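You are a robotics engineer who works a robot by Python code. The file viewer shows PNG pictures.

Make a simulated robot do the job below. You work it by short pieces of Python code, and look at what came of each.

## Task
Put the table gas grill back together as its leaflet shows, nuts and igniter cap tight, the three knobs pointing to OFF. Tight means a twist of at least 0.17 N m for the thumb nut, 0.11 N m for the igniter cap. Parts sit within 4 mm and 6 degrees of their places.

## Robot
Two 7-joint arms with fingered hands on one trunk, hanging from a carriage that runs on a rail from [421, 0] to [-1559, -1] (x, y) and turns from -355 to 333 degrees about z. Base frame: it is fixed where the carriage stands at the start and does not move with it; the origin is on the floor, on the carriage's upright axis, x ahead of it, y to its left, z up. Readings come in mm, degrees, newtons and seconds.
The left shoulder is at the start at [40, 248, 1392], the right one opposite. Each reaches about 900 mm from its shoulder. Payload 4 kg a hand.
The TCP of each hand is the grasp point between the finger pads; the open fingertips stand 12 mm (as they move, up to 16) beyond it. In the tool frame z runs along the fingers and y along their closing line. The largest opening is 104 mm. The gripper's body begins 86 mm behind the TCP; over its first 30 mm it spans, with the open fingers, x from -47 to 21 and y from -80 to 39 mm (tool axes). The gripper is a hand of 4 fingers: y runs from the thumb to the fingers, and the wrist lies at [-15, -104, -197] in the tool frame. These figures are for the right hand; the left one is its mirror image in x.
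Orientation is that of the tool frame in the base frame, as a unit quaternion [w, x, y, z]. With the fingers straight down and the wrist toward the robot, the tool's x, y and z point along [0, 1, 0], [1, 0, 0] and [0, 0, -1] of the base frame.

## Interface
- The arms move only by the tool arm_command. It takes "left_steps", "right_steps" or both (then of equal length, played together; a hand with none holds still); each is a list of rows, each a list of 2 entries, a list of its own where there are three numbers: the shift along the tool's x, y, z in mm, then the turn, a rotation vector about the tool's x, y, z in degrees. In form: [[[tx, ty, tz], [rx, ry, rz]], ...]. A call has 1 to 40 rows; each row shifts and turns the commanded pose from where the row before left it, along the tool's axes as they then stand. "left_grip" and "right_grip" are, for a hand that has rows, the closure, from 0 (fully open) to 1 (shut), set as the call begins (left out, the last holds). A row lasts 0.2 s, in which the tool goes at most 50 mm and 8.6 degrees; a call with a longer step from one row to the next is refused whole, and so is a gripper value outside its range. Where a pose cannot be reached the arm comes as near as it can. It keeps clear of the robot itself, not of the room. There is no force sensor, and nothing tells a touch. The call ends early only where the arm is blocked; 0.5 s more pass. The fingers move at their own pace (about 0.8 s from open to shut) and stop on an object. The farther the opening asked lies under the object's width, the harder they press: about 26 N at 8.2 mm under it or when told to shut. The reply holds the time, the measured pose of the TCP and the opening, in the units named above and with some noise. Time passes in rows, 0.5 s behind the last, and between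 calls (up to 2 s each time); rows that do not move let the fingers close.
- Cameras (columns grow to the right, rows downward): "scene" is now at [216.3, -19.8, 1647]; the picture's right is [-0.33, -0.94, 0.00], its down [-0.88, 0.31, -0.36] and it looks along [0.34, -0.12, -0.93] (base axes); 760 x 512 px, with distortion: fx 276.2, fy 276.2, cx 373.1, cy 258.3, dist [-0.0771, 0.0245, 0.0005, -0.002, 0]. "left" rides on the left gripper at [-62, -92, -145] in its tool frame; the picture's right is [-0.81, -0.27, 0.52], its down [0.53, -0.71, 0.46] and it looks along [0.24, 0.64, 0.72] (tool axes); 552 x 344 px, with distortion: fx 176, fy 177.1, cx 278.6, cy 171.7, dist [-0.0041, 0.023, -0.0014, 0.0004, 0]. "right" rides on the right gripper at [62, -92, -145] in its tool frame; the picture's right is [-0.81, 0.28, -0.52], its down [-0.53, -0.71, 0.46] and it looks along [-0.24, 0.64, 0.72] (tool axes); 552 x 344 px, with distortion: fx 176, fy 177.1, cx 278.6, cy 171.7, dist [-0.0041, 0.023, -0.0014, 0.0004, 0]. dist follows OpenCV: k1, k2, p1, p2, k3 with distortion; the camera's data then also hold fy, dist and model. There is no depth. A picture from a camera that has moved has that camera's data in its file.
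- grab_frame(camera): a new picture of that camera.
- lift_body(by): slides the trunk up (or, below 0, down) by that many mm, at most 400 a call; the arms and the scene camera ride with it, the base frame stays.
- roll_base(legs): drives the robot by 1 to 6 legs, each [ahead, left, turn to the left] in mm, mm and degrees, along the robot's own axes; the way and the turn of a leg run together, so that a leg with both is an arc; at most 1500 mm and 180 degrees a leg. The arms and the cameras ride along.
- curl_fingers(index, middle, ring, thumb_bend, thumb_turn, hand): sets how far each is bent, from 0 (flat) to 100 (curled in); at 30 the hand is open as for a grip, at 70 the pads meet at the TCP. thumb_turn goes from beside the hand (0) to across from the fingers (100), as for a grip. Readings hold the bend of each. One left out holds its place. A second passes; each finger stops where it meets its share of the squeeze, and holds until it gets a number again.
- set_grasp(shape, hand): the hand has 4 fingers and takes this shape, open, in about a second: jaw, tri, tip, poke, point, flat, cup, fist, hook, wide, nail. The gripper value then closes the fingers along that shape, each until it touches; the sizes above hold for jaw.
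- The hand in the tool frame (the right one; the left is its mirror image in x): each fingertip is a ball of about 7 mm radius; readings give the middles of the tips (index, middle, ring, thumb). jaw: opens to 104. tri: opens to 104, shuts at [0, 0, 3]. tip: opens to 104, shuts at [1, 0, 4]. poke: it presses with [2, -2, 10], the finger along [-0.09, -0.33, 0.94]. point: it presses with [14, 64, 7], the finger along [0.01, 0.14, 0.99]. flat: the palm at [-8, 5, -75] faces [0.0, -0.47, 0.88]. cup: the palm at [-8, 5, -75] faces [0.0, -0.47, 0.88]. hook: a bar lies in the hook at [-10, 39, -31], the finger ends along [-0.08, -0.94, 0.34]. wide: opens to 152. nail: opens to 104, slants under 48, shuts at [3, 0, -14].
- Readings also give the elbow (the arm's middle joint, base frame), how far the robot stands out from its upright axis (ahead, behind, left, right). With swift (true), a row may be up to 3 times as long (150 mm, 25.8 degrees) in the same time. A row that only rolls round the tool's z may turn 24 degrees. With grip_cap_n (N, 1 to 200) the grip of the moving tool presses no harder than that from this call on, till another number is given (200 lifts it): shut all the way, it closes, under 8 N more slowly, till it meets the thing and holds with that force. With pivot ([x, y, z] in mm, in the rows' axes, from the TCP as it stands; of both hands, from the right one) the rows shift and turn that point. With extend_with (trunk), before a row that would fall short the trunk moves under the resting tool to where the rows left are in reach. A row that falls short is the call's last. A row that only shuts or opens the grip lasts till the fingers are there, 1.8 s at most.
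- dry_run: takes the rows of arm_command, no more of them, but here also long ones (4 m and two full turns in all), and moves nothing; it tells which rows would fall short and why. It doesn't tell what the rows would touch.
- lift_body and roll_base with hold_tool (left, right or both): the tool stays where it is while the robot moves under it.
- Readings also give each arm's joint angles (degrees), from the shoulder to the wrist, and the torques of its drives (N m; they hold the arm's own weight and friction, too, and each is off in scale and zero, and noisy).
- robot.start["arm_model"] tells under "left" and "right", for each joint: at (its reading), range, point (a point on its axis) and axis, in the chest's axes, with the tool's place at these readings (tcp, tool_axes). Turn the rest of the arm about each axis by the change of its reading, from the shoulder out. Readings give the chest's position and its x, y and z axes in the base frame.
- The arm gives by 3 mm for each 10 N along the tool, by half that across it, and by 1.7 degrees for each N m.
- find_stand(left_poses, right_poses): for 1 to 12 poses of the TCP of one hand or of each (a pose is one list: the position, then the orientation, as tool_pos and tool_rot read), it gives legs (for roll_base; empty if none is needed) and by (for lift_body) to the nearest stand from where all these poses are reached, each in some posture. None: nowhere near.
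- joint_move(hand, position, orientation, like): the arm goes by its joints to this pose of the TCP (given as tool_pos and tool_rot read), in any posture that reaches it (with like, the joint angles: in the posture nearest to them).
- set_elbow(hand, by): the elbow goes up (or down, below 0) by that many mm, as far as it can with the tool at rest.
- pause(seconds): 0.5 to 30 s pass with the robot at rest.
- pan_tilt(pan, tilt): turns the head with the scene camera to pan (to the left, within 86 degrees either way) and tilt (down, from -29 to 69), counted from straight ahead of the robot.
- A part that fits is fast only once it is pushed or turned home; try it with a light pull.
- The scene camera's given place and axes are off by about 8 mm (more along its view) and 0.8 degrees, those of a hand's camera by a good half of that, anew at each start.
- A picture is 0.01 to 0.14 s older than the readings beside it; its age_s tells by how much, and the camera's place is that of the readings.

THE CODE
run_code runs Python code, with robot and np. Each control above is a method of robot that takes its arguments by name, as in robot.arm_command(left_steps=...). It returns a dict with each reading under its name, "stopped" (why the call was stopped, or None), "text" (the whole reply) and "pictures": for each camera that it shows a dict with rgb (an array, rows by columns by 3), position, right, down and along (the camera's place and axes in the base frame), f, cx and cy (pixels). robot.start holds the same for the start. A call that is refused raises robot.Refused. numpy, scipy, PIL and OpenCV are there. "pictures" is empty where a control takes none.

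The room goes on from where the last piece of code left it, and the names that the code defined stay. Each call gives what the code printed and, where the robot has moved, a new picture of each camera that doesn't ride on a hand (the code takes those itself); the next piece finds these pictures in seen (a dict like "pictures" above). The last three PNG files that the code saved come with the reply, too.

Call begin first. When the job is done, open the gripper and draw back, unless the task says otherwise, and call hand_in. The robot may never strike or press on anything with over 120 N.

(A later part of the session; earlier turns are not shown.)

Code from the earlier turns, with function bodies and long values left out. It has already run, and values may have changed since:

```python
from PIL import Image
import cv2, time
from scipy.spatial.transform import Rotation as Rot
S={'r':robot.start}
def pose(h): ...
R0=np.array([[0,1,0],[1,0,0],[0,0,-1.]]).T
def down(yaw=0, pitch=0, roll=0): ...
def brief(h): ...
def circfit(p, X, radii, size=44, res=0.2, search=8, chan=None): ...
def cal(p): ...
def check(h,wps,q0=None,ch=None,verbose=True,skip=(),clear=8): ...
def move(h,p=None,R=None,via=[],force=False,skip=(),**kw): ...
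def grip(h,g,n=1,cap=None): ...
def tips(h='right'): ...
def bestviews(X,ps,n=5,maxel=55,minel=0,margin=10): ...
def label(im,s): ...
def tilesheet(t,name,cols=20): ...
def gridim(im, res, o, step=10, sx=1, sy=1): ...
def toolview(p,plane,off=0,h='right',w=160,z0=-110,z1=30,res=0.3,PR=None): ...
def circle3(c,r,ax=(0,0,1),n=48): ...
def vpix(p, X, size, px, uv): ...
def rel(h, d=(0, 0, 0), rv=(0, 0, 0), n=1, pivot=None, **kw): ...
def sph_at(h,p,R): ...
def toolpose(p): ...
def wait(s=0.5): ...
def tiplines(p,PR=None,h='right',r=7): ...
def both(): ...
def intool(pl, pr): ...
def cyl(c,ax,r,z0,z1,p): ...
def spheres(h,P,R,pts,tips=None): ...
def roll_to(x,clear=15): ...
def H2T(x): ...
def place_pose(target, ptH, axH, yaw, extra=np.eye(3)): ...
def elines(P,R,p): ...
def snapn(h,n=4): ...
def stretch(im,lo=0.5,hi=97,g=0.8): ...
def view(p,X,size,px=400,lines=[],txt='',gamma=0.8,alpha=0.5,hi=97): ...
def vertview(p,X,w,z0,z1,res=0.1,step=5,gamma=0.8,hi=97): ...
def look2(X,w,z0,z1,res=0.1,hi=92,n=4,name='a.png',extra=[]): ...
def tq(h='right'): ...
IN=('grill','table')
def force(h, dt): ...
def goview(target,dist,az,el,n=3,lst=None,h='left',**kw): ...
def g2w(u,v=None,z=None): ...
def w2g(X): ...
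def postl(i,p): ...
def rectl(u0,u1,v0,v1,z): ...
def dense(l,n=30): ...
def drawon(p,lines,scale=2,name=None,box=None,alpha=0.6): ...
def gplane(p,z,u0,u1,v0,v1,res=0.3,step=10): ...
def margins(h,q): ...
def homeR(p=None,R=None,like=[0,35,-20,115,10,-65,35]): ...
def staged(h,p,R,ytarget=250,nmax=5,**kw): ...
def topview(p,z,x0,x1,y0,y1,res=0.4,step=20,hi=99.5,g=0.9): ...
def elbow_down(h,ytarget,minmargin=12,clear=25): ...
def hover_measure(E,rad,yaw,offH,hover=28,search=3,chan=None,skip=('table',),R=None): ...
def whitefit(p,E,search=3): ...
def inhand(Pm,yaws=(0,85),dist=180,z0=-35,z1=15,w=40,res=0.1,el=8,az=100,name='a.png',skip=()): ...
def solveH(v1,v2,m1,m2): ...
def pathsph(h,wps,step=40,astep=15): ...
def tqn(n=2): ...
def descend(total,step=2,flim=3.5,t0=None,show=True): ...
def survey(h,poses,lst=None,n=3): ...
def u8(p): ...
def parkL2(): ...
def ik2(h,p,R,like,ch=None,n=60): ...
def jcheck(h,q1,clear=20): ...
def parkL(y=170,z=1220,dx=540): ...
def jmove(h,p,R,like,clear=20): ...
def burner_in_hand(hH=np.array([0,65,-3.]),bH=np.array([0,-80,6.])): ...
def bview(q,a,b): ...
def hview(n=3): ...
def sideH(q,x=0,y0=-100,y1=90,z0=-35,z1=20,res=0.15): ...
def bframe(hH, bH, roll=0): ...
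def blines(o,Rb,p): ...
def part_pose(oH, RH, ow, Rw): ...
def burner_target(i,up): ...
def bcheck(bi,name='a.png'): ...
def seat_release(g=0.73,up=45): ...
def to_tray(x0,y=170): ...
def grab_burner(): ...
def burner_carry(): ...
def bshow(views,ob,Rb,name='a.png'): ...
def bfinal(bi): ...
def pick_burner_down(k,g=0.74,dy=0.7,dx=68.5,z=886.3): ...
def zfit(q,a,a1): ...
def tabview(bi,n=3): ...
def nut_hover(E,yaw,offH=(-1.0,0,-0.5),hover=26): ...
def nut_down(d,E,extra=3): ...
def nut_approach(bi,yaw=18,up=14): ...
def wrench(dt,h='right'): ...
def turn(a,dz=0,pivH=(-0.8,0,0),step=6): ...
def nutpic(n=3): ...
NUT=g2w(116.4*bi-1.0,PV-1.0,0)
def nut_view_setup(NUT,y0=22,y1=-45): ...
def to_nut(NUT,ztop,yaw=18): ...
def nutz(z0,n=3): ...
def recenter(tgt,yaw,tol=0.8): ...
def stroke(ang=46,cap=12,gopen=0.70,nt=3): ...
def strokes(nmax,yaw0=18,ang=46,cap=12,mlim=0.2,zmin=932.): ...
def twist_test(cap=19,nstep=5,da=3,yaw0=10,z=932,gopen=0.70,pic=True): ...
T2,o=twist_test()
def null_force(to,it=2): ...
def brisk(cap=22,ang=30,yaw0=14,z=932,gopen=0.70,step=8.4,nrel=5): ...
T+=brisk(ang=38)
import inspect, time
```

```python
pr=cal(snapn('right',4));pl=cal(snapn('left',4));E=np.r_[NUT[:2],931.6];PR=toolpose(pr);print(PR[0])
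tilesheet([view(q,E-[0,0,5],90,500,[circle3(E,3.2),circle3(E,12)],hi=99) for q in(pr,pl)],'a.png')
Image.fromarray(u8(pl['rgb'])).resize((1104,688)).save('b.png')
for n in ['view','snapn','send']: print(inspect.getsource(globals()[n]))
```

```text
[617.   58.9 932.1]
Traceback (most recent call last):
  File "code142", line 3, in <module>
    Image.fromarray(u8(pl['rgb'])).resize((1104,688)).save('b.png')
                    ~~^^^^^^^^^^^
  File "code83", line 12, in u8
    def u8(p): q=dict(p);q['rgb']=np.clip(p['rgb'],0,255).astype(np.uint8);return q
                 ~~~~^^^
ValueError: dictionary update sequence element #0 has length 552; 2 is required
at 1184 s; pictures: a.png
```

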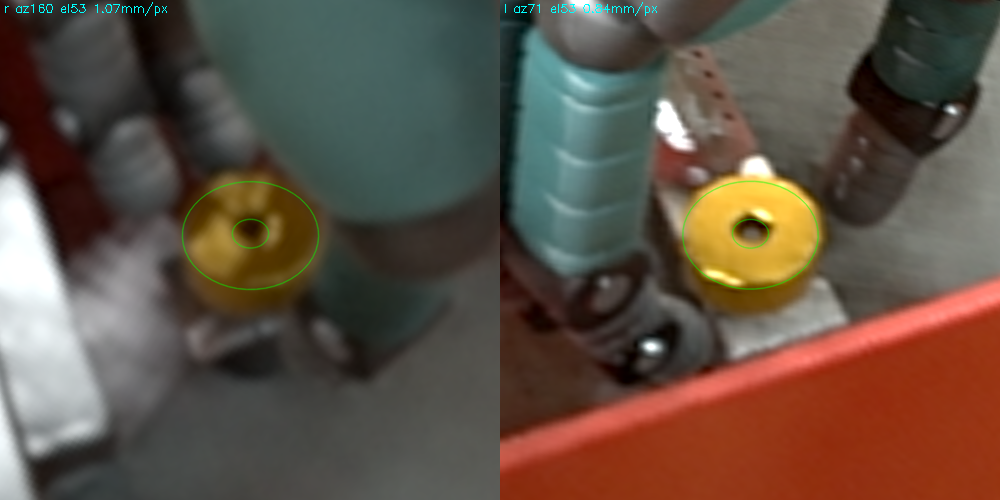

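```python
def firm(cap=26,ang=24,yaw0=22,z=932,gopen=0.70,nrel=4,g=1.0,N=None):
    N=NUT if N is None else N
    recenter(np.r_[N[:2],z]+down(yaw0)@H2T([0.5,0,0]),yaw0)
    turn(-ang,step=8.4);base=tqn(6);turn(ang,step=8.4);to=tqn(4);nutz(z);T=[S['nutview']]
    grip('right',g,cap=cap);F=null_force(to);tips();print('F0',F,'W0',wrench(tqn(3)-to))
    T.append(view(cal(snapn('left',2)),np.r_[N[:2],930],70,200,hi=99))
    turn(-ang,step=8.4);out=[]
    for i in range(nrel):
        dt=tq()-base;W=wrench(dt);print('  Mz %.2f dq567 %s F%s'%(W[5],dt[4:],W[:3]),np.array(S['r']['right_fingertips'])[[0,1,3]].tolist(),'yaw %.1f'%np.degrees(Rot.from_matrix(pose('right')[1]@down(0).T).as_rotvec()[2]));wait()
    T.append(view(cal(snapn('left',2)),np.r_[N[:2],930],70,200,hi=99))
    grip('right',gopen,n=2);turn(ang,step=8.4);nutz(z);T.append(S['nutview']);return T
move('right',pose('right')[0],down(22),skip=IN,astep=6)
T=firm();tilesheet([cv2.resize(t,(350,350)) for t in T],'a.png')
```

```text
right t 1185.2 pos [618.5  58.3 931.9] yaw 21.8 z [0.003, -0.002, -1.0] open 33.2 q [34.7, 14.4, -89.6, 79.4, -0.2, -52.0, 71.9] elb [419.1, -298.7, 1271.7]
tri open 15.5 bend [65.0, 65.0, 100.0, 62.0, 100.0] tips [[11.2, 13.0, 4.7], [-8.8, 12.7, 3.6], [-25.5, -6.3, -64.5], [0.3, -17.0, 1.7]]
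F0 [ 1.  -0.1  1. ] W0 [ 0.9 -0.7  1.9  0.   0.1 -0. ]
  Mz 0.13 dq567 [-0.   0.3  0.1] F[-0.1 -2.1 -0. ] [[9.0, 13.3, 4.5], [-12.4, 10.8, 1.6], [-4.1, -15.3, 0.7]] yaw -1.5
  Mz 0.29 dq567 [0.2 0.8 0.2] F[-0.7 -6.1  1.2] [[8.7, 14.7, 4.4], [-9.2, 10.6, 1.5], [-2.0, -15.1, 2.6]] yaw -1.6
  Mz 0.25 dq567 [0.2 0.9 0.2] F[-0.8 -6.4  1.8] [[8.7, 14.7, 4.4], [-9.2, 10.6, 1.5], [-2.0, -15.1, 2.6]] yaw -1.6
  Mz 0.19 dq567 [0.2 1.2 0.3] F[-0.4 -6.8  1.9] [[9.7, 13.5, 3.8], [-9.2, 10.6, 1.5], [-0.7, -15.2, 1.6]] yaw -1.6
at 1202 s; pictures: scene, a.png
```

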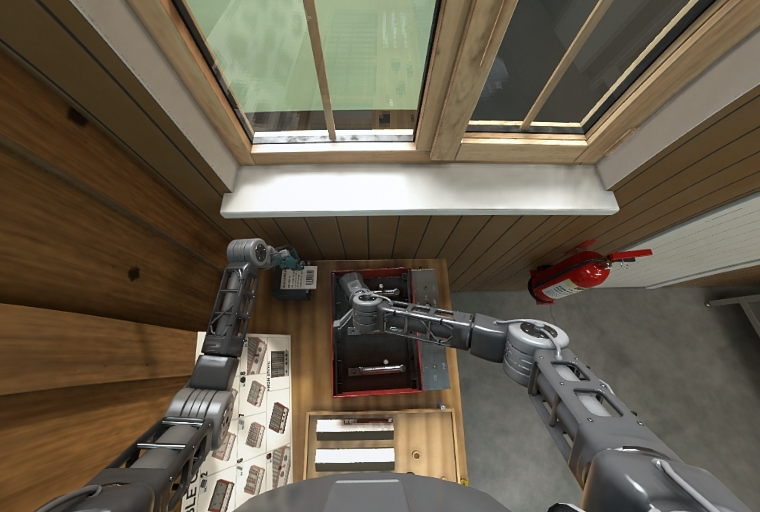

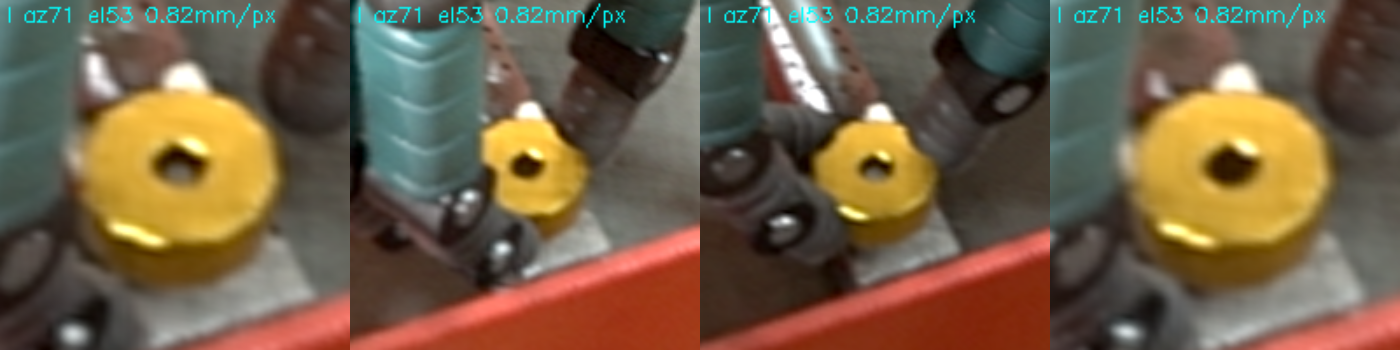

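```python
T=firm(ang=34,yaw0=22,z=931.5)+firm(ang=16,yaw0=22,z=931.5);tilesheet([cv2.resize(t,(300,300)) for t in T],'a.png',4)
```

```text
tri open 14.9 bend [64.0, 65.0, 100.0, 63.0, 100.0] tips [[9.4, 15.0, 3.7], [-10.6, 13.6, 3.1], [-25.2, -7.3, -63.2], [0.2, -14.7, 2.9]]
F0 [-0.7  0.2 -0.9] W0 [-0.8  1.9 -2.3 -0.2 -0.1 -0.1]
  Mz 0.15 dq567 [-0.   0.4  0.1] F[-2.2 -2.5 -1.1] [[10.1, 14.0, 4.2], [-8.9, 10.8, 3.2], [-4.4, -14.9, 2.3]] yaw -11.8
  Mz 0.28 dq567 [-0.2  0.5  0.2] F[-2.  -3.5 -0.9] [[10.1, 14.0, 4.2], [-8.9, 10.8, 3.2], [-4.4, -14.9, 2.3]] yaw -11.8
  Mz 0.46 dq567 [-0.4  1.8  0.5] F[ -7.4 -10.9   3.6] [[0.1, 14.0, 4.0], [-9.6, 5.4, -0.1], [1.3, -13.7, 1.5]] yaw -11.7
  Mz 0.30 dq567 [-0.3  3.8  0.6] F[-11.7 -19.2   9.5] [[10.0, 15.9, 4.0], [-8.8, 3.8, 0.4], [3.5, -13.0, 1.8]] yaw -12.1
tri open 14.8 bend [64.0, 64.0, 100.0, 64.0, 100.0] tips [[8.7, 15.2, 4.3], [-9.3, 15.6, 3.5], [-25.0, -5.6, -65.1], [-0.2, -16.2, 3.4]]
F0 [ 0.1  0.3 -1. ] W0 [-0.3 -0.1 -0.4 -0.  -0.1 -0. ]
  Mz 0.10 dq567 [ 0.2 -0.5 -0. ] F[ 1.4  2.1 -1.9] [[9.7, 13.3, 4.4], [-6.6, 15.5, 3.7], [-4.2, -15.1, 3.1]] yaw 6.3
  Mz -0.07 dq567 [ 0.1 -0.3  0. ] F[ 1.   2.6 -1.1] [[9.6, 14.6, 4.0], [-6.6, 15.5, 3.7], [-4.2, -15.1, 3.1]] yaw 6.5
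  Mz -0.01 dq567 [ 0.2 -0.1  0.1] F[ 0.6  1.9 -1.6] [[9.6, 14.6, 4.0], [-6.6, 15.5, 3.7], [-3.7, -14.8, 1.8]] yaw 6.6
  Mz 0.02 dq567 [ 0.1 -0.1  0.1] F[-0.5  1.2 -0.7] [[9.6, 14.6, 4.0], [-11.7, 13.3, 2.8], [-2.1, -15.4, 3.2]] yaw 6.6
at 1234 s; pictures: scene, a.png
```

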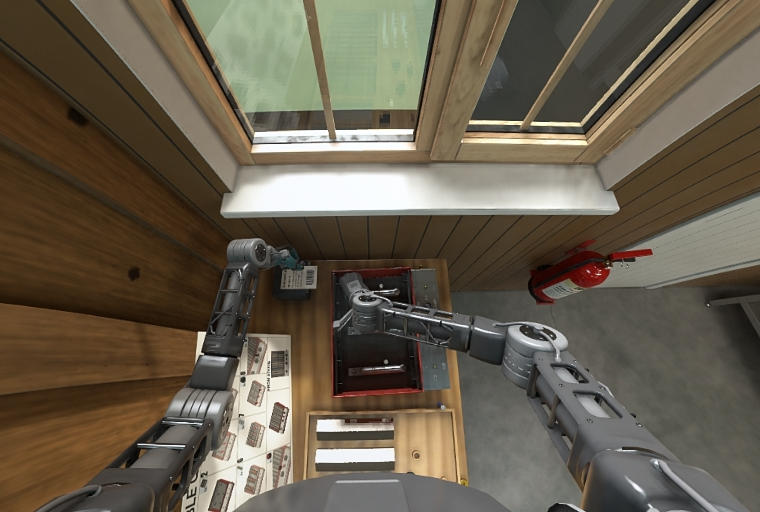

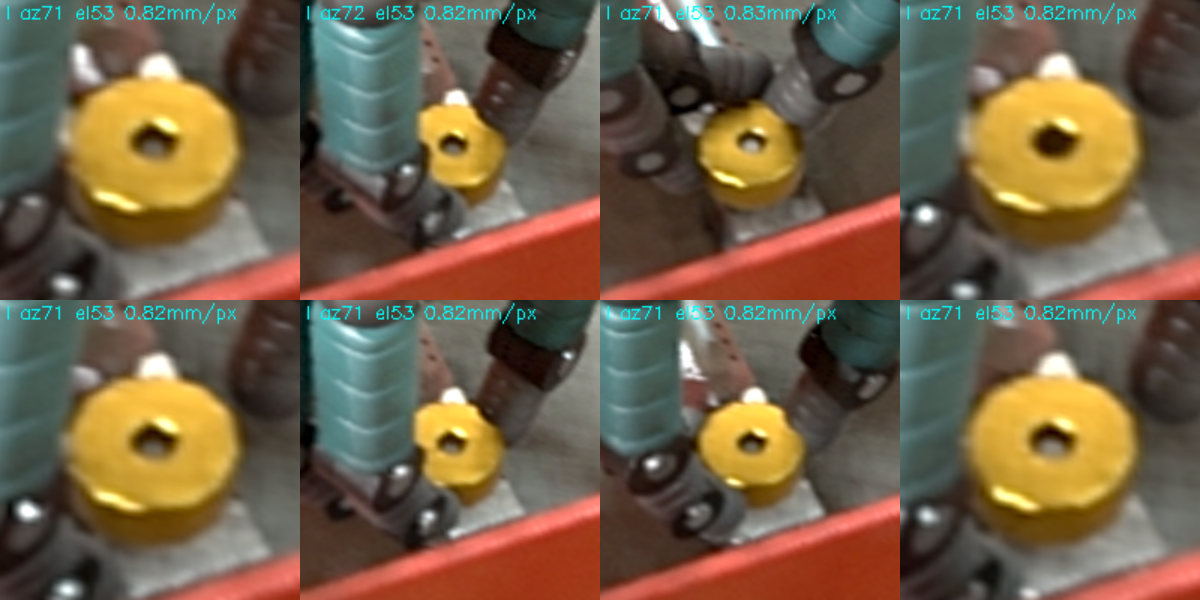

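```python
P,R=pose('right');rel('right',[0,0,30],n=3);move('right',P+[0,0,80],R,skip=IN,quiet=True);move('right',P+[-10,-30,125],R,skip=('grill',),quiet=True)
p=cal(snapn('left',4));Image.fromarray(view(p,np.r_[NUT[:2],925],120,600,hi=99)).save('a.png')
to_tray(-540);brief('right');brief('left')
```

```text
right elbow [243.1, -444.4, 1279.7] planned [ 241.9 -437.5 1273.3]
Traceback (most recent call last):
  File "code145", line 3, in <module>
    to_tray(-540);brief('right');brief('left')
    ~~~~~~~^^^^^^
  File "code102", line 5, in to_tray
    parkL(y);roll_to(x0)
    ~~~~~^^^
  File "code90", line 4, in parkL
    if P[2]<1060: staged('left',np.r_[P[:2],1090],Ra)
                  ~~~~~~^^^^^^^^^^^^^^^^^^^^^^^^^^^^^
  File "code62", line 11, in staged
    raise RuntimeError('staged failed')
RuntimeError: staged failed
at 1241 s; pictures: scene, a.png
```

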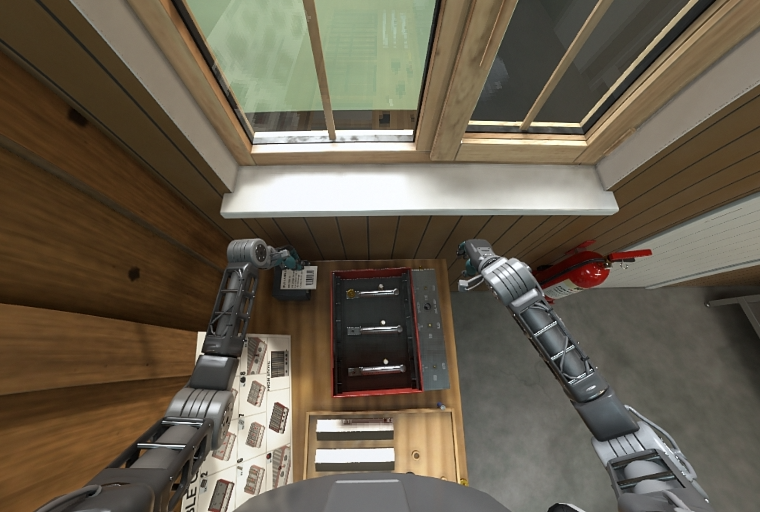

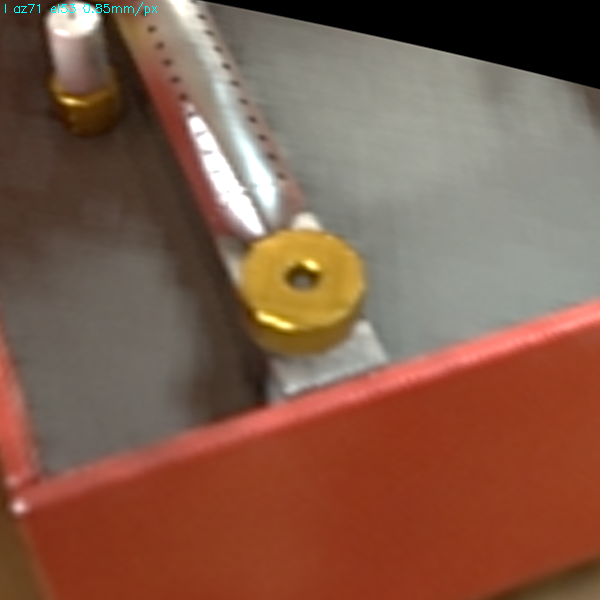

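```python
brief('left')
P,Ra=pose('left')
for d in([-30,-20,130],[-60,-30,130],[-90,-40,130],[-60,-60,130]): print(d,check('left',[(P+d,Ra)]))
```

```text
left t 1241.0 pos [679.2 220.6 960. ] yaw 2.7 z [-0.411, -0.31, -0.857] open 0.0 q [8.3, 12.0, -7.0, 78.4, 25.4, -72.4, 13.7] elb [316.8, 313.0, 1228.1]
check left ok margins [ 70.  35. 140.  39. 139.  22. 149.] err 0.0 {'sill': 19} qend [  4.  14.  -6. 105.  25. -93.  23.]
[-30, -20, 130] True
check left ok margins [ 65.  35. 140.  33. 139.  22. 147.] err 0.0 {'sill': 23} qend [ -1.  13.  -6. 111.  24. -93.  25.]
[-60, -30, 130] True
check left ok margins [ 60.  35. 140.  28. 139.  22. 146.] err 0.0 {'sill': 26, 'box': 40} qend [ -6.  13.  -7. 116.  23. -93.  26.]
[-90, -40, 130] True
check left ok margins [ 65.  34. 138.  33. 139.  22. 145.] err 0.0 {'sill': 23} qend [ -1.  11.  -9. 111.  21. -93.  27.]
[-60, -60, 130] True
at 1241 s; pictures: none, as the robot has not moved
```

```python
move('left',P+[-90,-40,130],Ra);to_tray(-540);brief('right');brief('left')
```

```text
left t 1242.6 pos [ 590.9  182.9 1088. ] yaw 2.9 z [-0.408, -0.311, -0.859] open 0.0 q [-6.0, 13.6, -6.7, 116.1, 23.1, -92.8, 26.1] elb [238.1, 317.2, 1218.3]
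jmove [  2.  -0.  -8. 121.  -3. -71.   3.] 1.4185892132181948e-13 {'sill': 1, 'wallF': 32, 'leaf': 41}
jmove [  7.  19. -18. 121.   3. -71.  22.] 9.327653712296969e-14 {'sill': 1, 'wallF': 32, 'leaf': 40}
Traceback (most recent call last):
  File "code147", line 1, in <module>
    move('left',P+[-90,-40,130],Ra);to_tray(-540);brief('right');brief('left')
                                    ~~~~~~~^^^^^^
  File "code102", line 5, in to_tray
    parkL(y);roll_to(x0)
    ~~~~~^^^
  File "code90", line 8, in parkL
    raise RuntimeError('park')
RuntimeError: park
at 1243 s; pictures: scene
```

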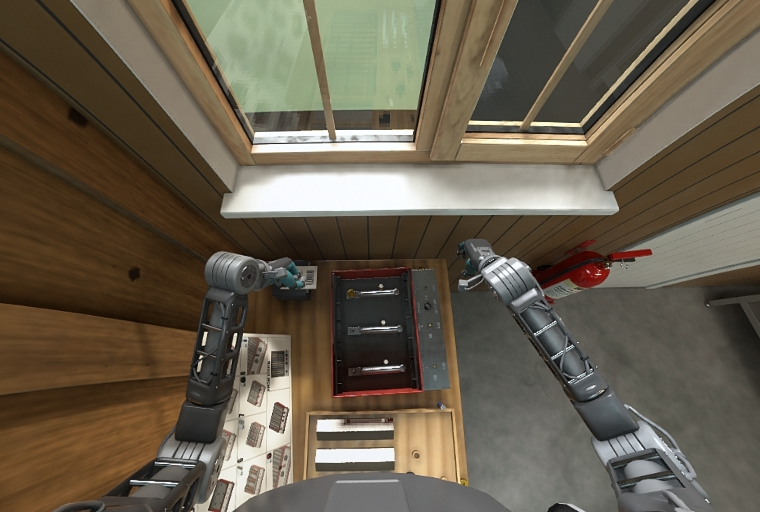

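```python
roll_to(110);to_tray(-540);brief('right');brief('left')
```

```text
chest [110.2, 0.5, 1539.6]
left t 1245.8 pos [ 650.7  170.9 1220.4] yaw -5.0 z [0.256, -0.018, -0.966] open 0.0 q [6.2, 16.9, -17.4, 121.2, 2.3, -71.8, 20.1] elb [212.3, 333.4, 1231.2]
chest [-534.1, 0.1, 1539.0]
right t 1249.7 pos [ -75.1 -263.  1079.7] yaw -0.5 z [-0.001, -0.001, -1.0] open 31.9 q [-4.6, 38.9, -20.7, 115.7, 13.3, -62.8, 35.6] elb [-492.1, -441.8, 1277.9]
left t 1249.7 pos [   5.5  166.8 1219.5] yaw -5.3 z [0.257, -0.023, -0.966] open 0.0 q [6.0, 16.9, -17.3, 121.2, 2.3, -71.6, 20.2] elb [-428.6, 333.2, 1233.3]
at 1250 s; pictures: scene
```

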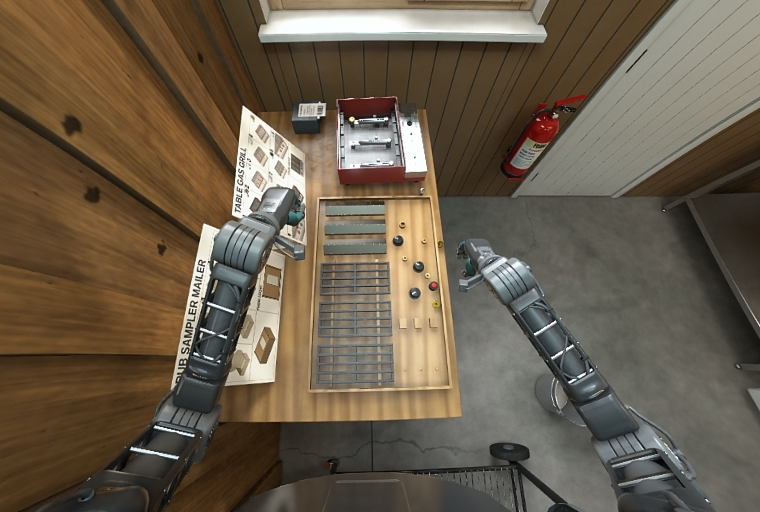

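```python
E=np.array([-147.2,-224.6,880.5]);grip('right',0.72,cap=5);d=nut_hover(E,16);brief('right');tips()
pr=cal(snapn('right',3));Image.fromarray(topview(pr,882,-200,-50,-270,-120,0.25,10)).save('b.png')
```

```text
seen [ 0.6 -0.8  0. ] score 3.6 todo [ -0.4   0.5 -24.9]
right t 1254.7 pos [-146.9 -226.6  904.5] yaw 16.0 z [0.0, -0.003, -1.0] open 29.0 q [-10.0, 34.2, -31.8, 94.3, 7.8, -33.0, 25.4] elb [-522.8, -418.4, 1262.4]
tri open 29.0 bend [59.0, 58.0, 95.0, 59.0, 100.0] tips [[8.7, 22.1, 4.4], [-9.2, 21.9, 3.6], [-24.8, -7.4, -54.4], [-0.4, -23.5, 3.0]]
at 1255 s; pictures: scene, a.png, b.png
```

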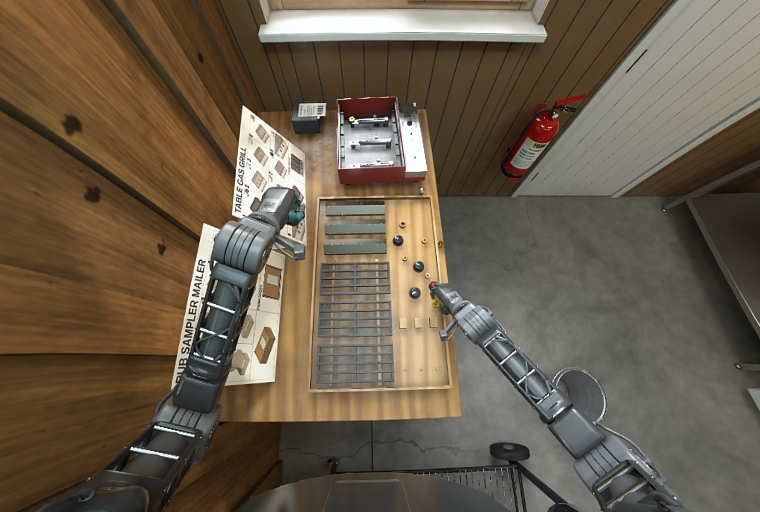

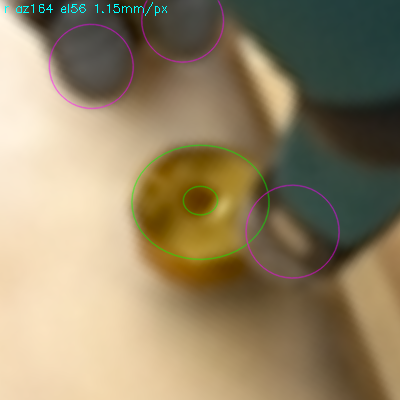

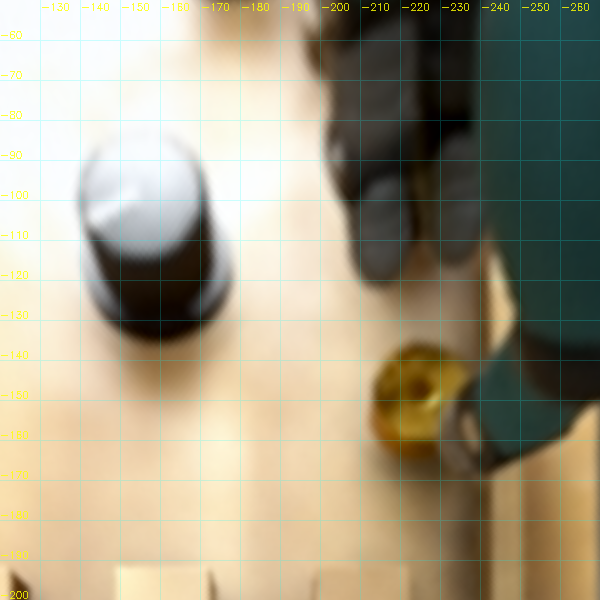

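```python
E=np.array([-146.6,-225.4,880.5]);d=nut_hover(E,10,offH=(-2.5,0.5,-0.5));rel('right',[d[0],d[1],0])
so=pathsph('right',[(pose('right')[0]+[0,0,-26],down(10))])
p=goview([-125,-224,890],190,95,30,so=so,daz=15)
rel('right',[0,0,-10],n=2);T=look2([-125,-224,0],110,860,930,res=0.2)
```

```text
seen [ 0.2 -0.3  0. ] score 2.8 todo [ -1.1   0.5 -26.6]
at 1264 s; pictures: scene, a.png
```

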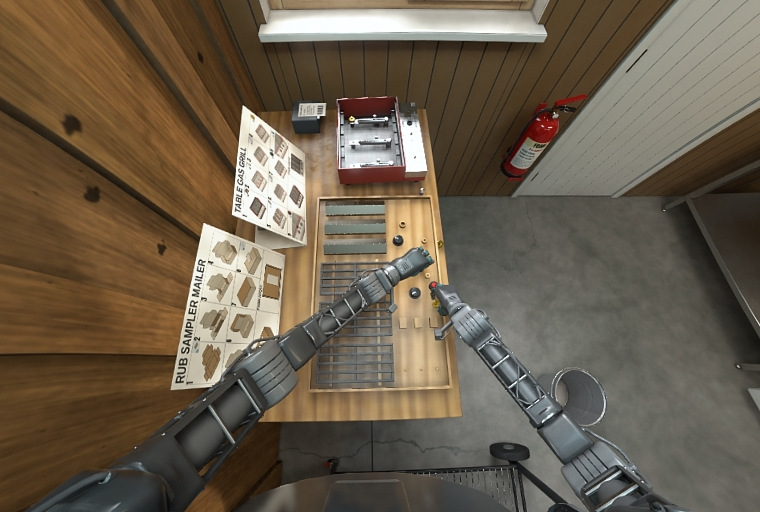

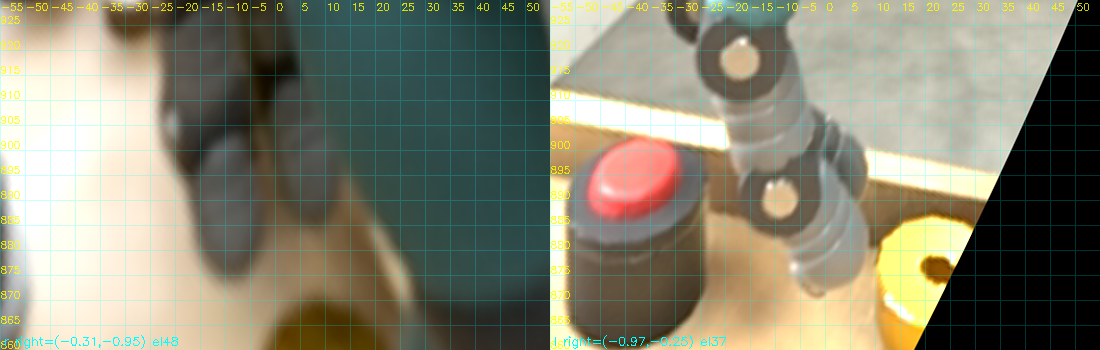

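```python
print(pose('right')[0]);t0=tqn(2);rel('right',[0,0,-7],n=2);dn,F=descend(11,1.5,2.0,t0)
if F[2]>2: rel('right',[0,0,2.2])
wait();pr=cal(snapn('right',3));P,Rm=toolpose(pr);En,s=circfit(pr,E,[(2.9,1),(12,0)],search=3);hh=R0@Rm.T@(En-P);print('nut in H',hh,P);tips()
pl=cal(snapn('left',3))
tilesheet([view(q,En,90,450,[circle3(En,3),circle3(En,12)]+tiplines(q,toolpose(pr)),hi=99.9) for q in(pr,pl)],'a.png')
```

```text
[-149.5 -225.5  897. ]
2:z888.0 F[-1.8 -0.9  3. ]
nut in H [ 2.3 -0.6 -9.8] [-149.2 -225.7  890.3]
tri open 29.0 bend [59.0, 58.0, 95.0, 59.0, 100.0] tips [[8.7, 22.1, 4.4], [-9.2, 21.9, 3.6], [-24.8, -7.4, -54.4], [-0.4, -23.5, 3.0]]
at 1267 s; pictures: scene, a.png
```

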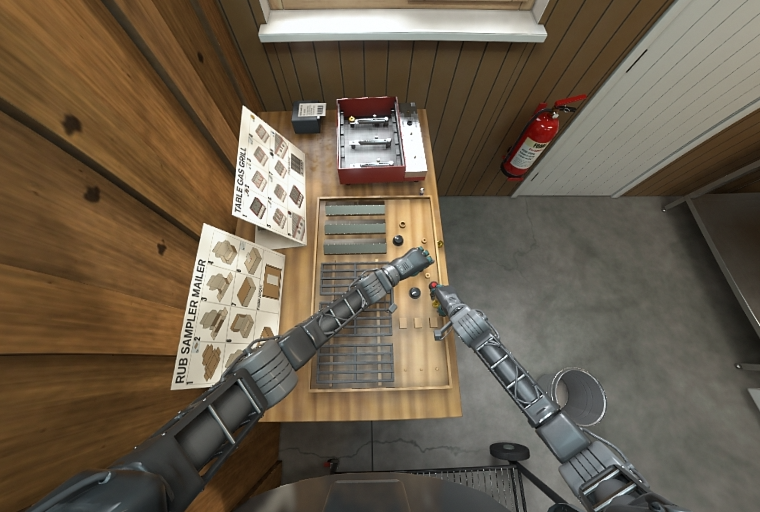

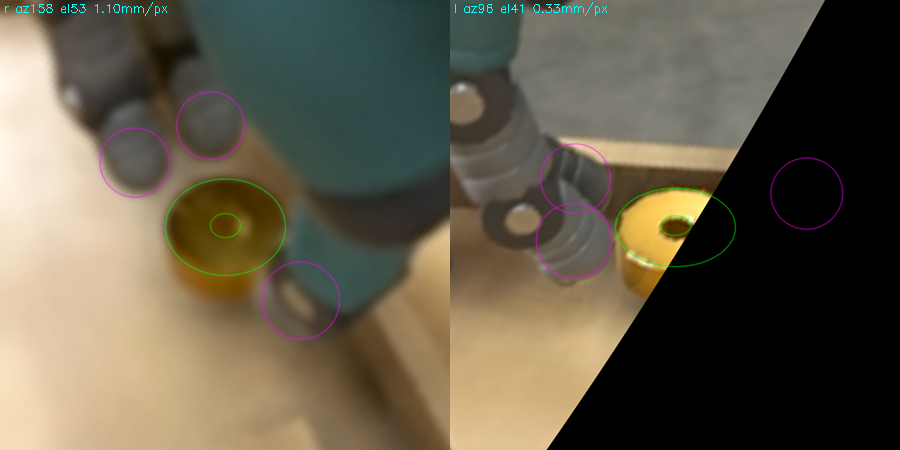

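```python
rel('right',[0,0,-1]);t0=tqn(4);dn,F=descend(10.5,1.5,4.0,t0)
wait();pr=cal(snapn('right',3));P,Rm=toolpose(pr);En,s=circfit(pr,E,[(2.9,1),(12,0)],search=3);hh=R0@Rm.T@(En-P);print('nut in H',hh,P);tips()
pl=cal(snapn('left',3))
tilesheet([view(q,En,90,450,[circle3(En,3),circle3(En,12)]+tiplines(q,toolpose(pr)),hi=99.9) for q in(pr,pl)],'a.png')
```

```text
2:z888.0 F[-0.4 -0.2  0. ] | 3:z886.1 F[-1.2 -0.5  1.5] | 4:z886.2 F[-1.3 -0.4  1.7] | 6:z884.1 F[-1.4 -0.7  2. ] | 8:z882.4 F[-1.3 -0.3  1.5] | 9:z881.2 F[-1.8 -0.7  2.6] | 10:z880.5 F[-1.9 -0.6  3.5]
nut in H [ 2.9 -1.  -0. ] [-149.4 -226.4  880.5]
tri open 29.0 bend [59.0, 59.0, 95.0, 59.0, 100.0] tips [[8.7, 22.1, 4.4], [-9.2, 21.9, 3.6], [-24.8, -7.4, -54.4], [-0.4, -23.5, 3.0]]
at 1273 s; pictures: scene, a.png
```

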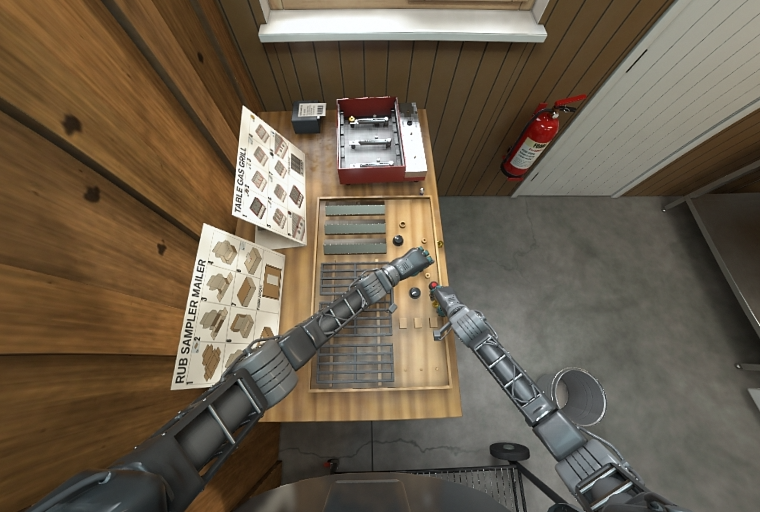

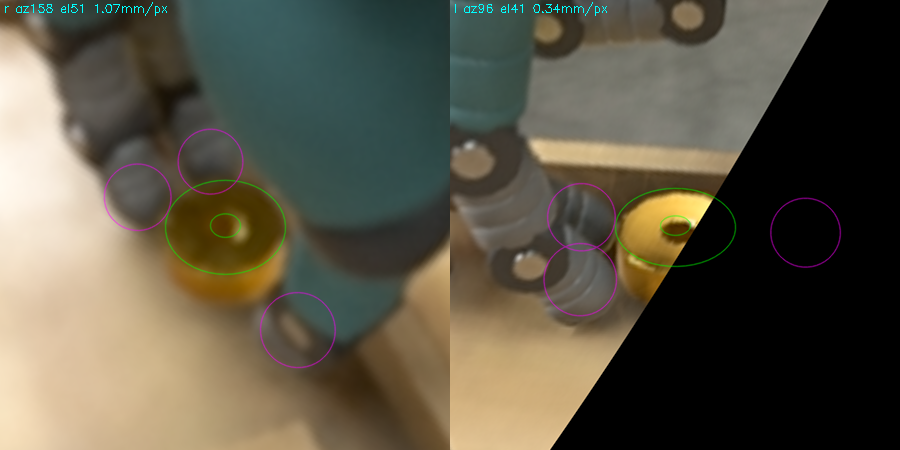

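```python
grip('right',1,cap=5);tips();grip('right',1,cap=10);tips()
rel('right',[0,0,24],n=3);P,R=pose('right');move('right',P+[0,0,70],R,skip=('table',),quiet=True);tips()
T=inhand([-60,-200,1040],yaws=(0,85),z0=-25,z1=15)
```

```text
tri open 14.7 bend [63.0, 64.0, 95.0, 63.0, 100.0] tips [[8.9, 14.6, 3.3], [-9.3, 14.1, 4.9], [-24.8, -7.4, -54.4], [0.1, -19.1, 3.9]]
tri open 18.2 bend [64.0, 65.0, 98.0, 62.0, 100.0] tips [[8.9, 14.6, 3.3], [-9.1, 13.7, 3.6], [-24.9, -6.3, -60.0], [-1.0, -17.2, 3.5]]
tri open 17.9 bend [64.0, 65.0, 100.0, 63.0, 100.0] tips [[8.9, 14.6, 3.3], [-8.7, 13.0, 4.8], [-24.9, -5.5, -65.1], [-1.0, -17.2, 3.5]]
at 1284 s; pictures: scene, a.png
```

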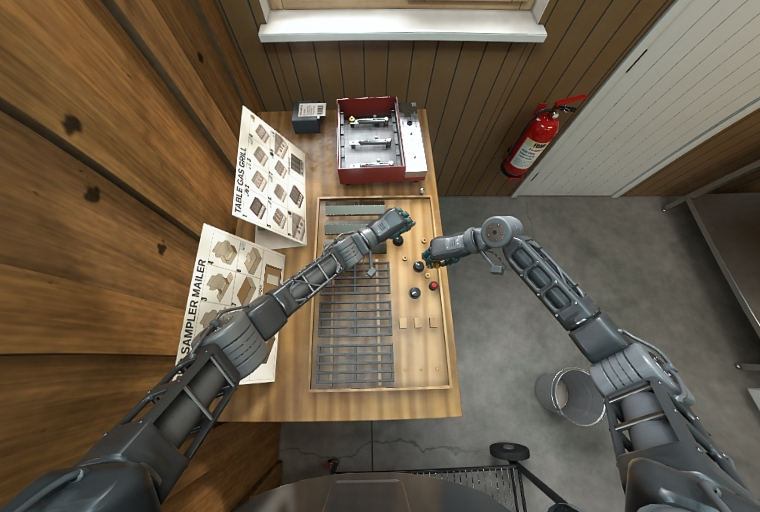

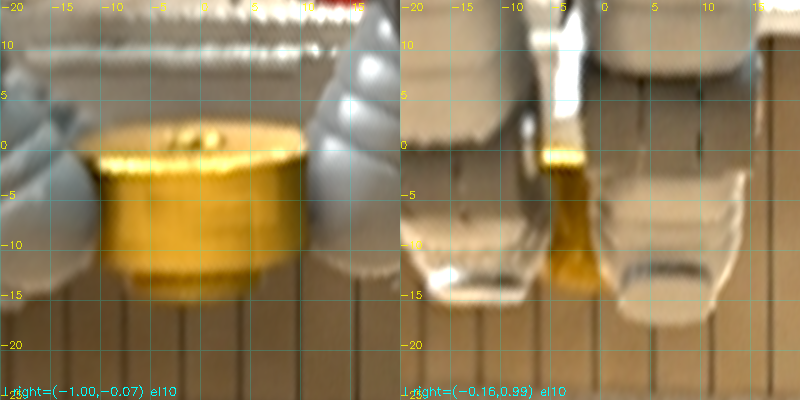

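```python
move('right',[-60,-200,1040],down(30),quiet=True);qr,ql=hview(4);a=vertview(ql,[0,0,0],40,-25,15,0.1,hi=98)
move('right',[-60,-200,1040],down(-25),quiet=True);qr2,ql2=hview(4);b=vertview(ql2,[0,0,0],40,-25,15,0.1,hi=98)
c=view(qr2,np.array([0,0,1.]),40,400,[circle3([0,0,1.],3),circle3([0,0,1.],12)],hi=99.5)
tilesheet([a,b,c],'a.png');tips()
```

```text
tri open 15.4 bend [64.0, 66.0, 100.0, 63.0, 100.0] tips [[9.5, 15.3, 4.5], [-9.8, 12.6, 3.4], [-25.0, -3.9, -66.9], [-0.3, -16.4, 2.7]]
at 1289 s; pictures: scene, a.png
```

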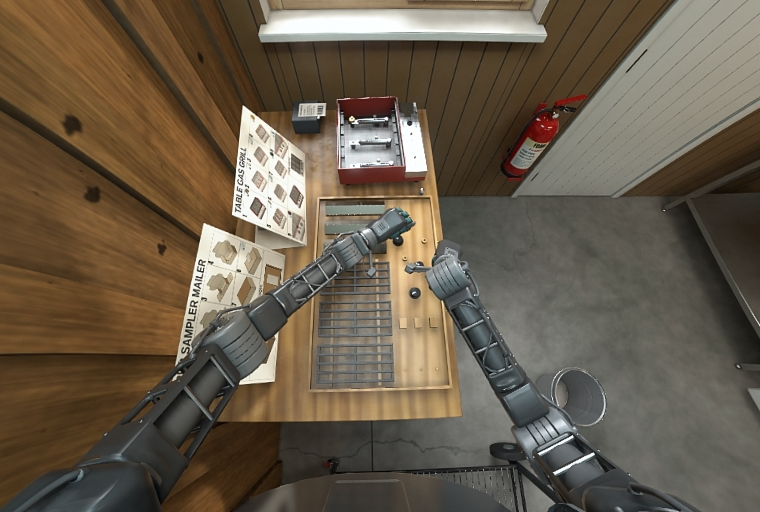

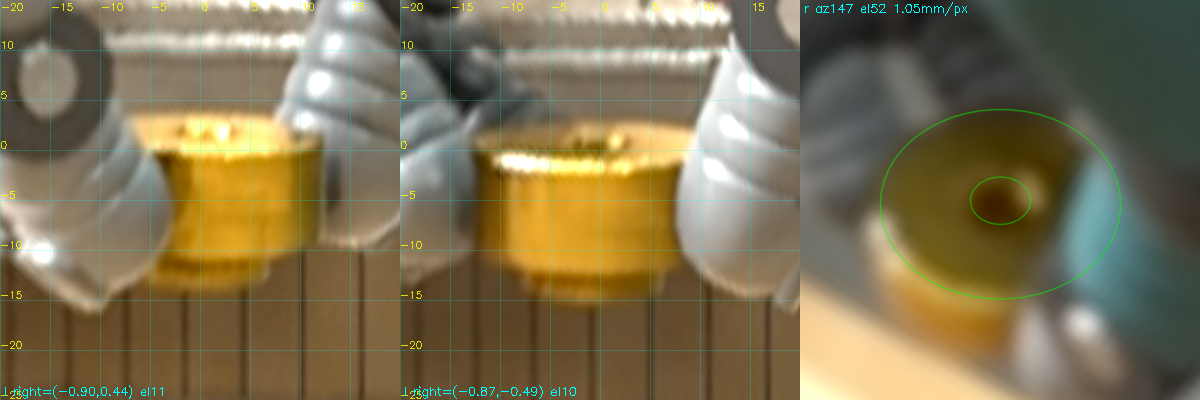

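```python
ptH=np.array([0.2,0.4,-13.0]);axH=np.array([0,0.01,1.])
to_tray(85);ST=nut_approach(0);print(ST);tips()
T=look2(ST,60,905,965,res=0.12)
```

```text
left t 1291.7 pos [  73.4 -121.6 1089.5] yaw -62.1 z [0.514, -0.552, -0.656] open 0.0 q [36.0, 9.4, -65.1, 56.5, 8.6, 17.4, 20.8] elb [-290.7, 272.2, 1282.1]
left t 1295.6 pos [   2.5  170.6 1219.7] yaw -5.1 z [0.256, -0.024, -0.966] open 0.0 q [4.5, 14.0, -14.8, 121.6, 1.8, -71.6, 16.8] elb [-440.8, 316.8, 1225.5]
chest [84.3, 0.3, 1539.9]
no view 0
no view 0
right t 1310.0 pos [500.9  53.6 956.8] yaw 18.0 z [-0.009, 0.011, -1.0] open 17.2 q [9.0, 7.3, -54.4, 84.4, -12.2, -54.3, 43.5] elb [191.6, -267.9, 1220.4]
[501.5  54.  930.2]
tri open 17.2 bend [64.0, 66.0, 100.0, 63.0, 100.0] tips [[9.2, 14.3, 4.6], [-9.5, 12.8, 2.5], [-25.0, -3.9, -66.9], [0.1, -18.1, 3.2]]
at 1310 s; pictures: scene, a.png
```

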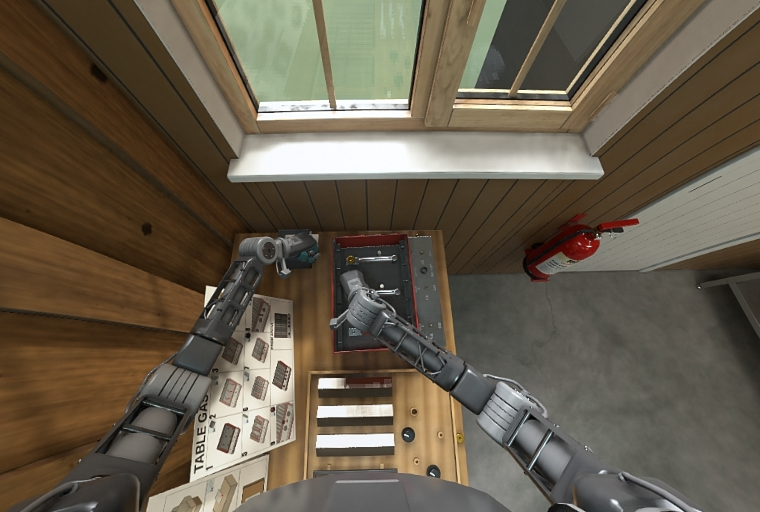

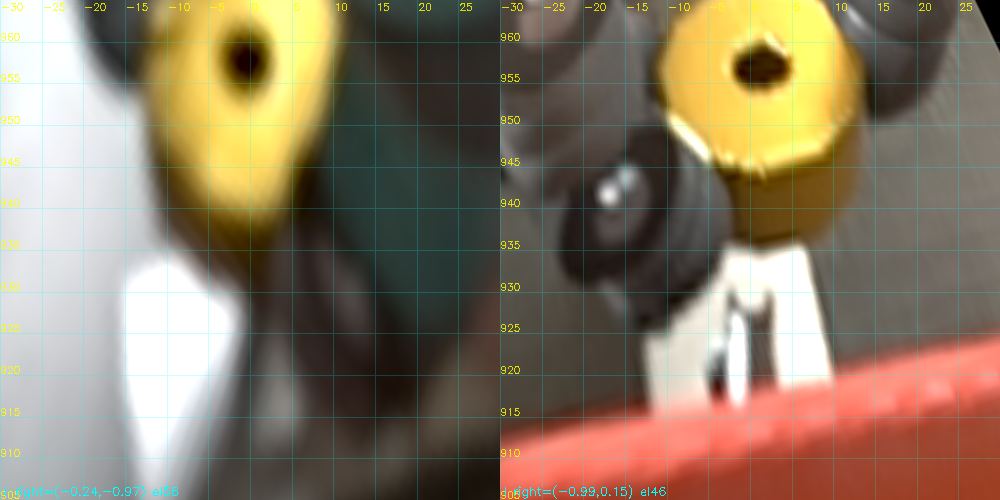

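```python
T=look2(ST,40,905,965,res=0.1,hi=55,n=8,name=None);T2=vertview(S['pl'],ST,40,905,965,0.1,hi=99)
tilesheet([T[0],T2],'a.png')
```

```text
at 1311 s; pictures: scene, a.png
```

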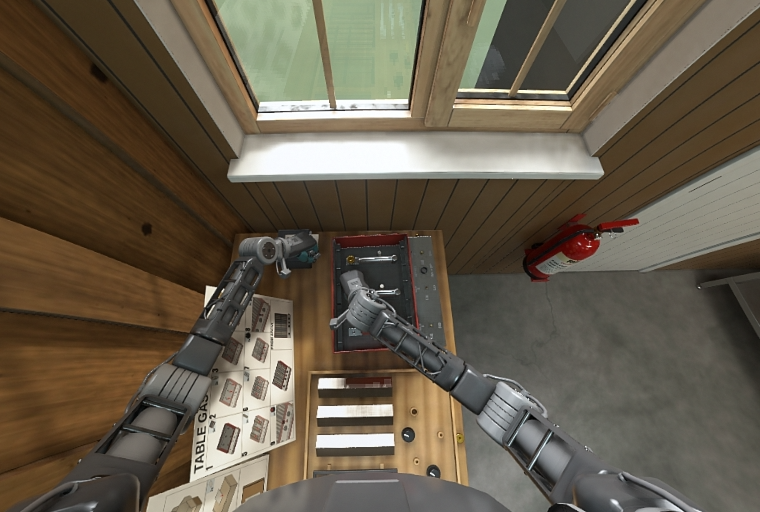

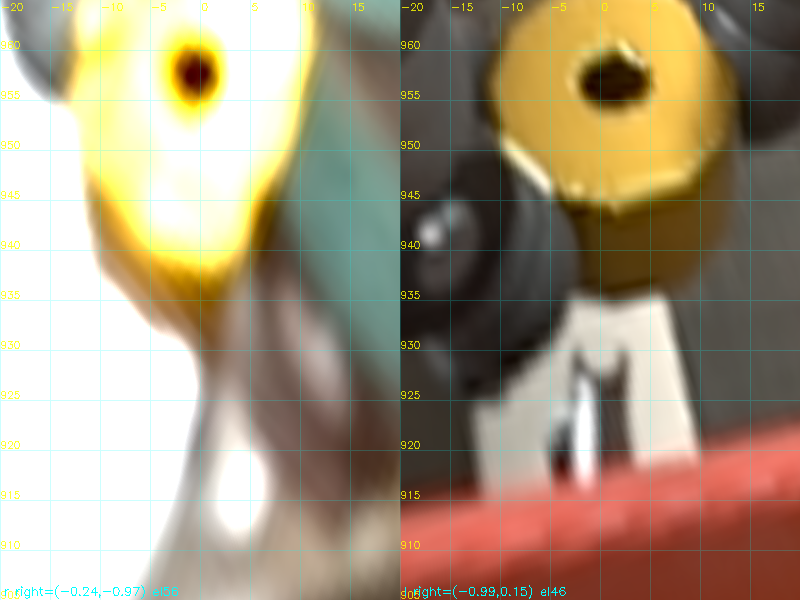

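```python
rel('right',[1.1,-0.7,-9],n=2);T=look2(ST,40,910,960,res=0.1,hi=97);print(pose('right')[0],toolpose(S['pr'])[0])
```

```text
[502.   52.4 950.9] [501.2  52.6 950. ]
at 1312 s; pictures: scene, a.png
```

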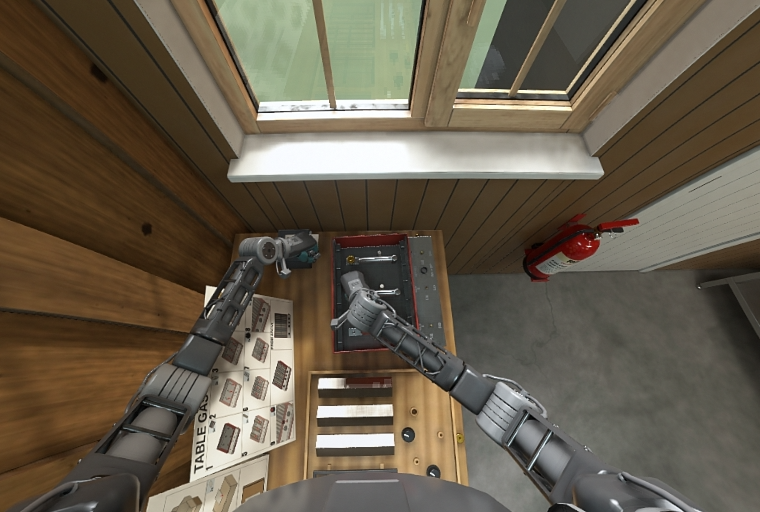

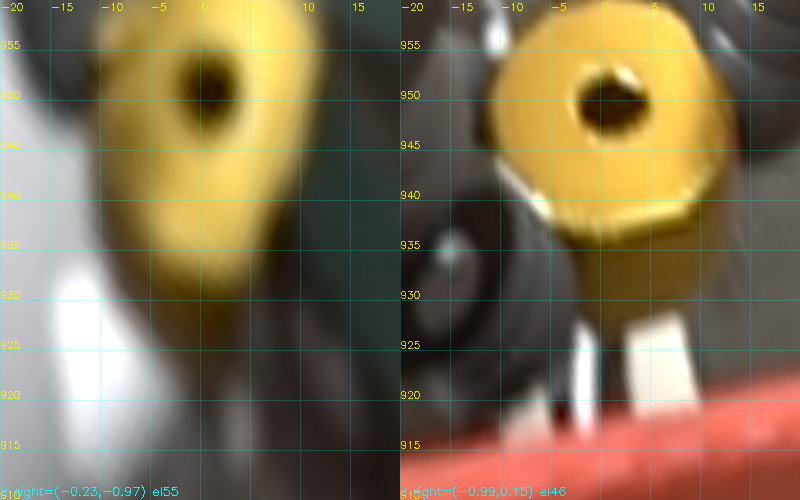

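```python
rel('right',[1.0,0.3,-4]);T=look2(ST,40,910,960,res=0.1,hi=97);print(pose('right')[0],toolpose(S['pr'])[0])
```

```text
[502.   52.3 944.1] [502.4  53.6 944.8]
at 1313 s; pictures: scene, a.png
```

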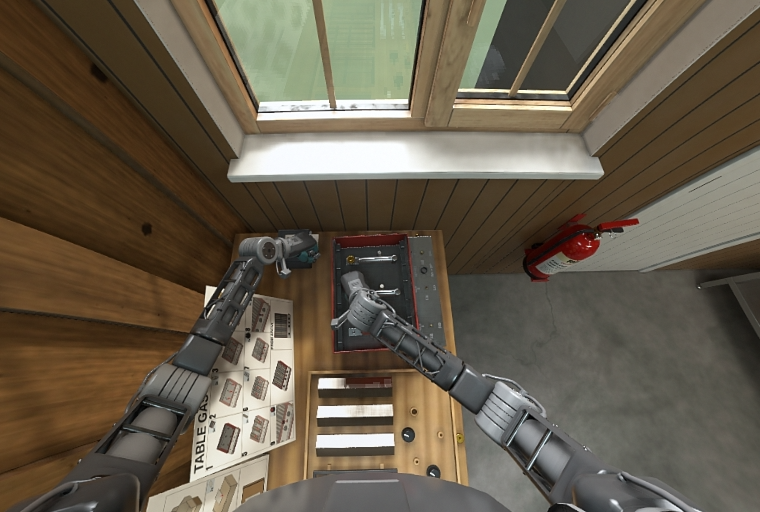

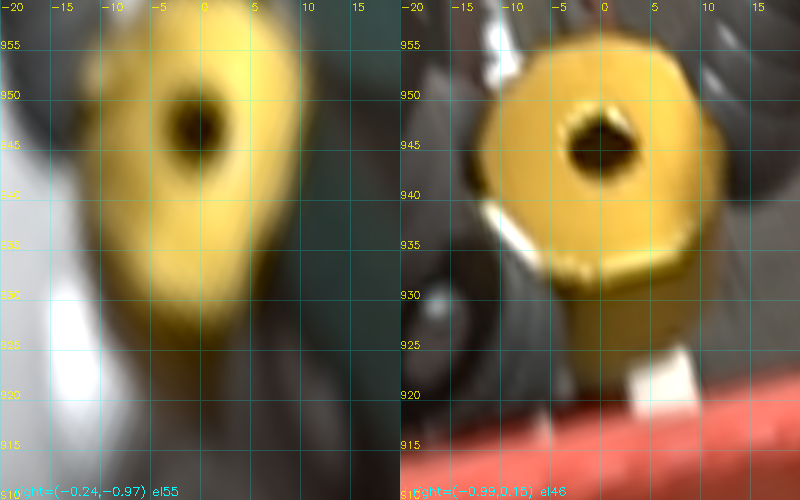

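```python
rel('right',[0,0,-0.7]);t0=tqn(3);dn,F=descend(10,1.2,3.0,t0);T=look2(ST,40,910,960,res=0.1,hi=97);print(pose('right')[0],toolpose(S['pr'])[0]);tips()
```

```text
1:z942.8 F[-1.  -0.7  1.3] | 2:z940.9 F[-0.  -0.6  0.9] | 4:z939.9 F[-1.6 -2.   1.9] | 5:z938.7 F[-1.  -2.6  2. ] | 6:z938.3 F[-1.4 -2.1  2.5] | 7:z935.8 F[-2.1 -3.   1.8] | 8:z934.8 F[-3.1 -3.8  3.3]
[503.4  52.2 934.7] [503.   52.1 935.4]
tri open 16.8 bend [65.0, 66.0, 100.0, 62.0, 100.0] tips [[7.7, 13.5, 2.8], [-10.0, 13.0, 4.3], [-25.0, -3.9, -66.9], [-0.1, -17.5, 2.0]]
at 1319 s; pictures: scene, a.png
```

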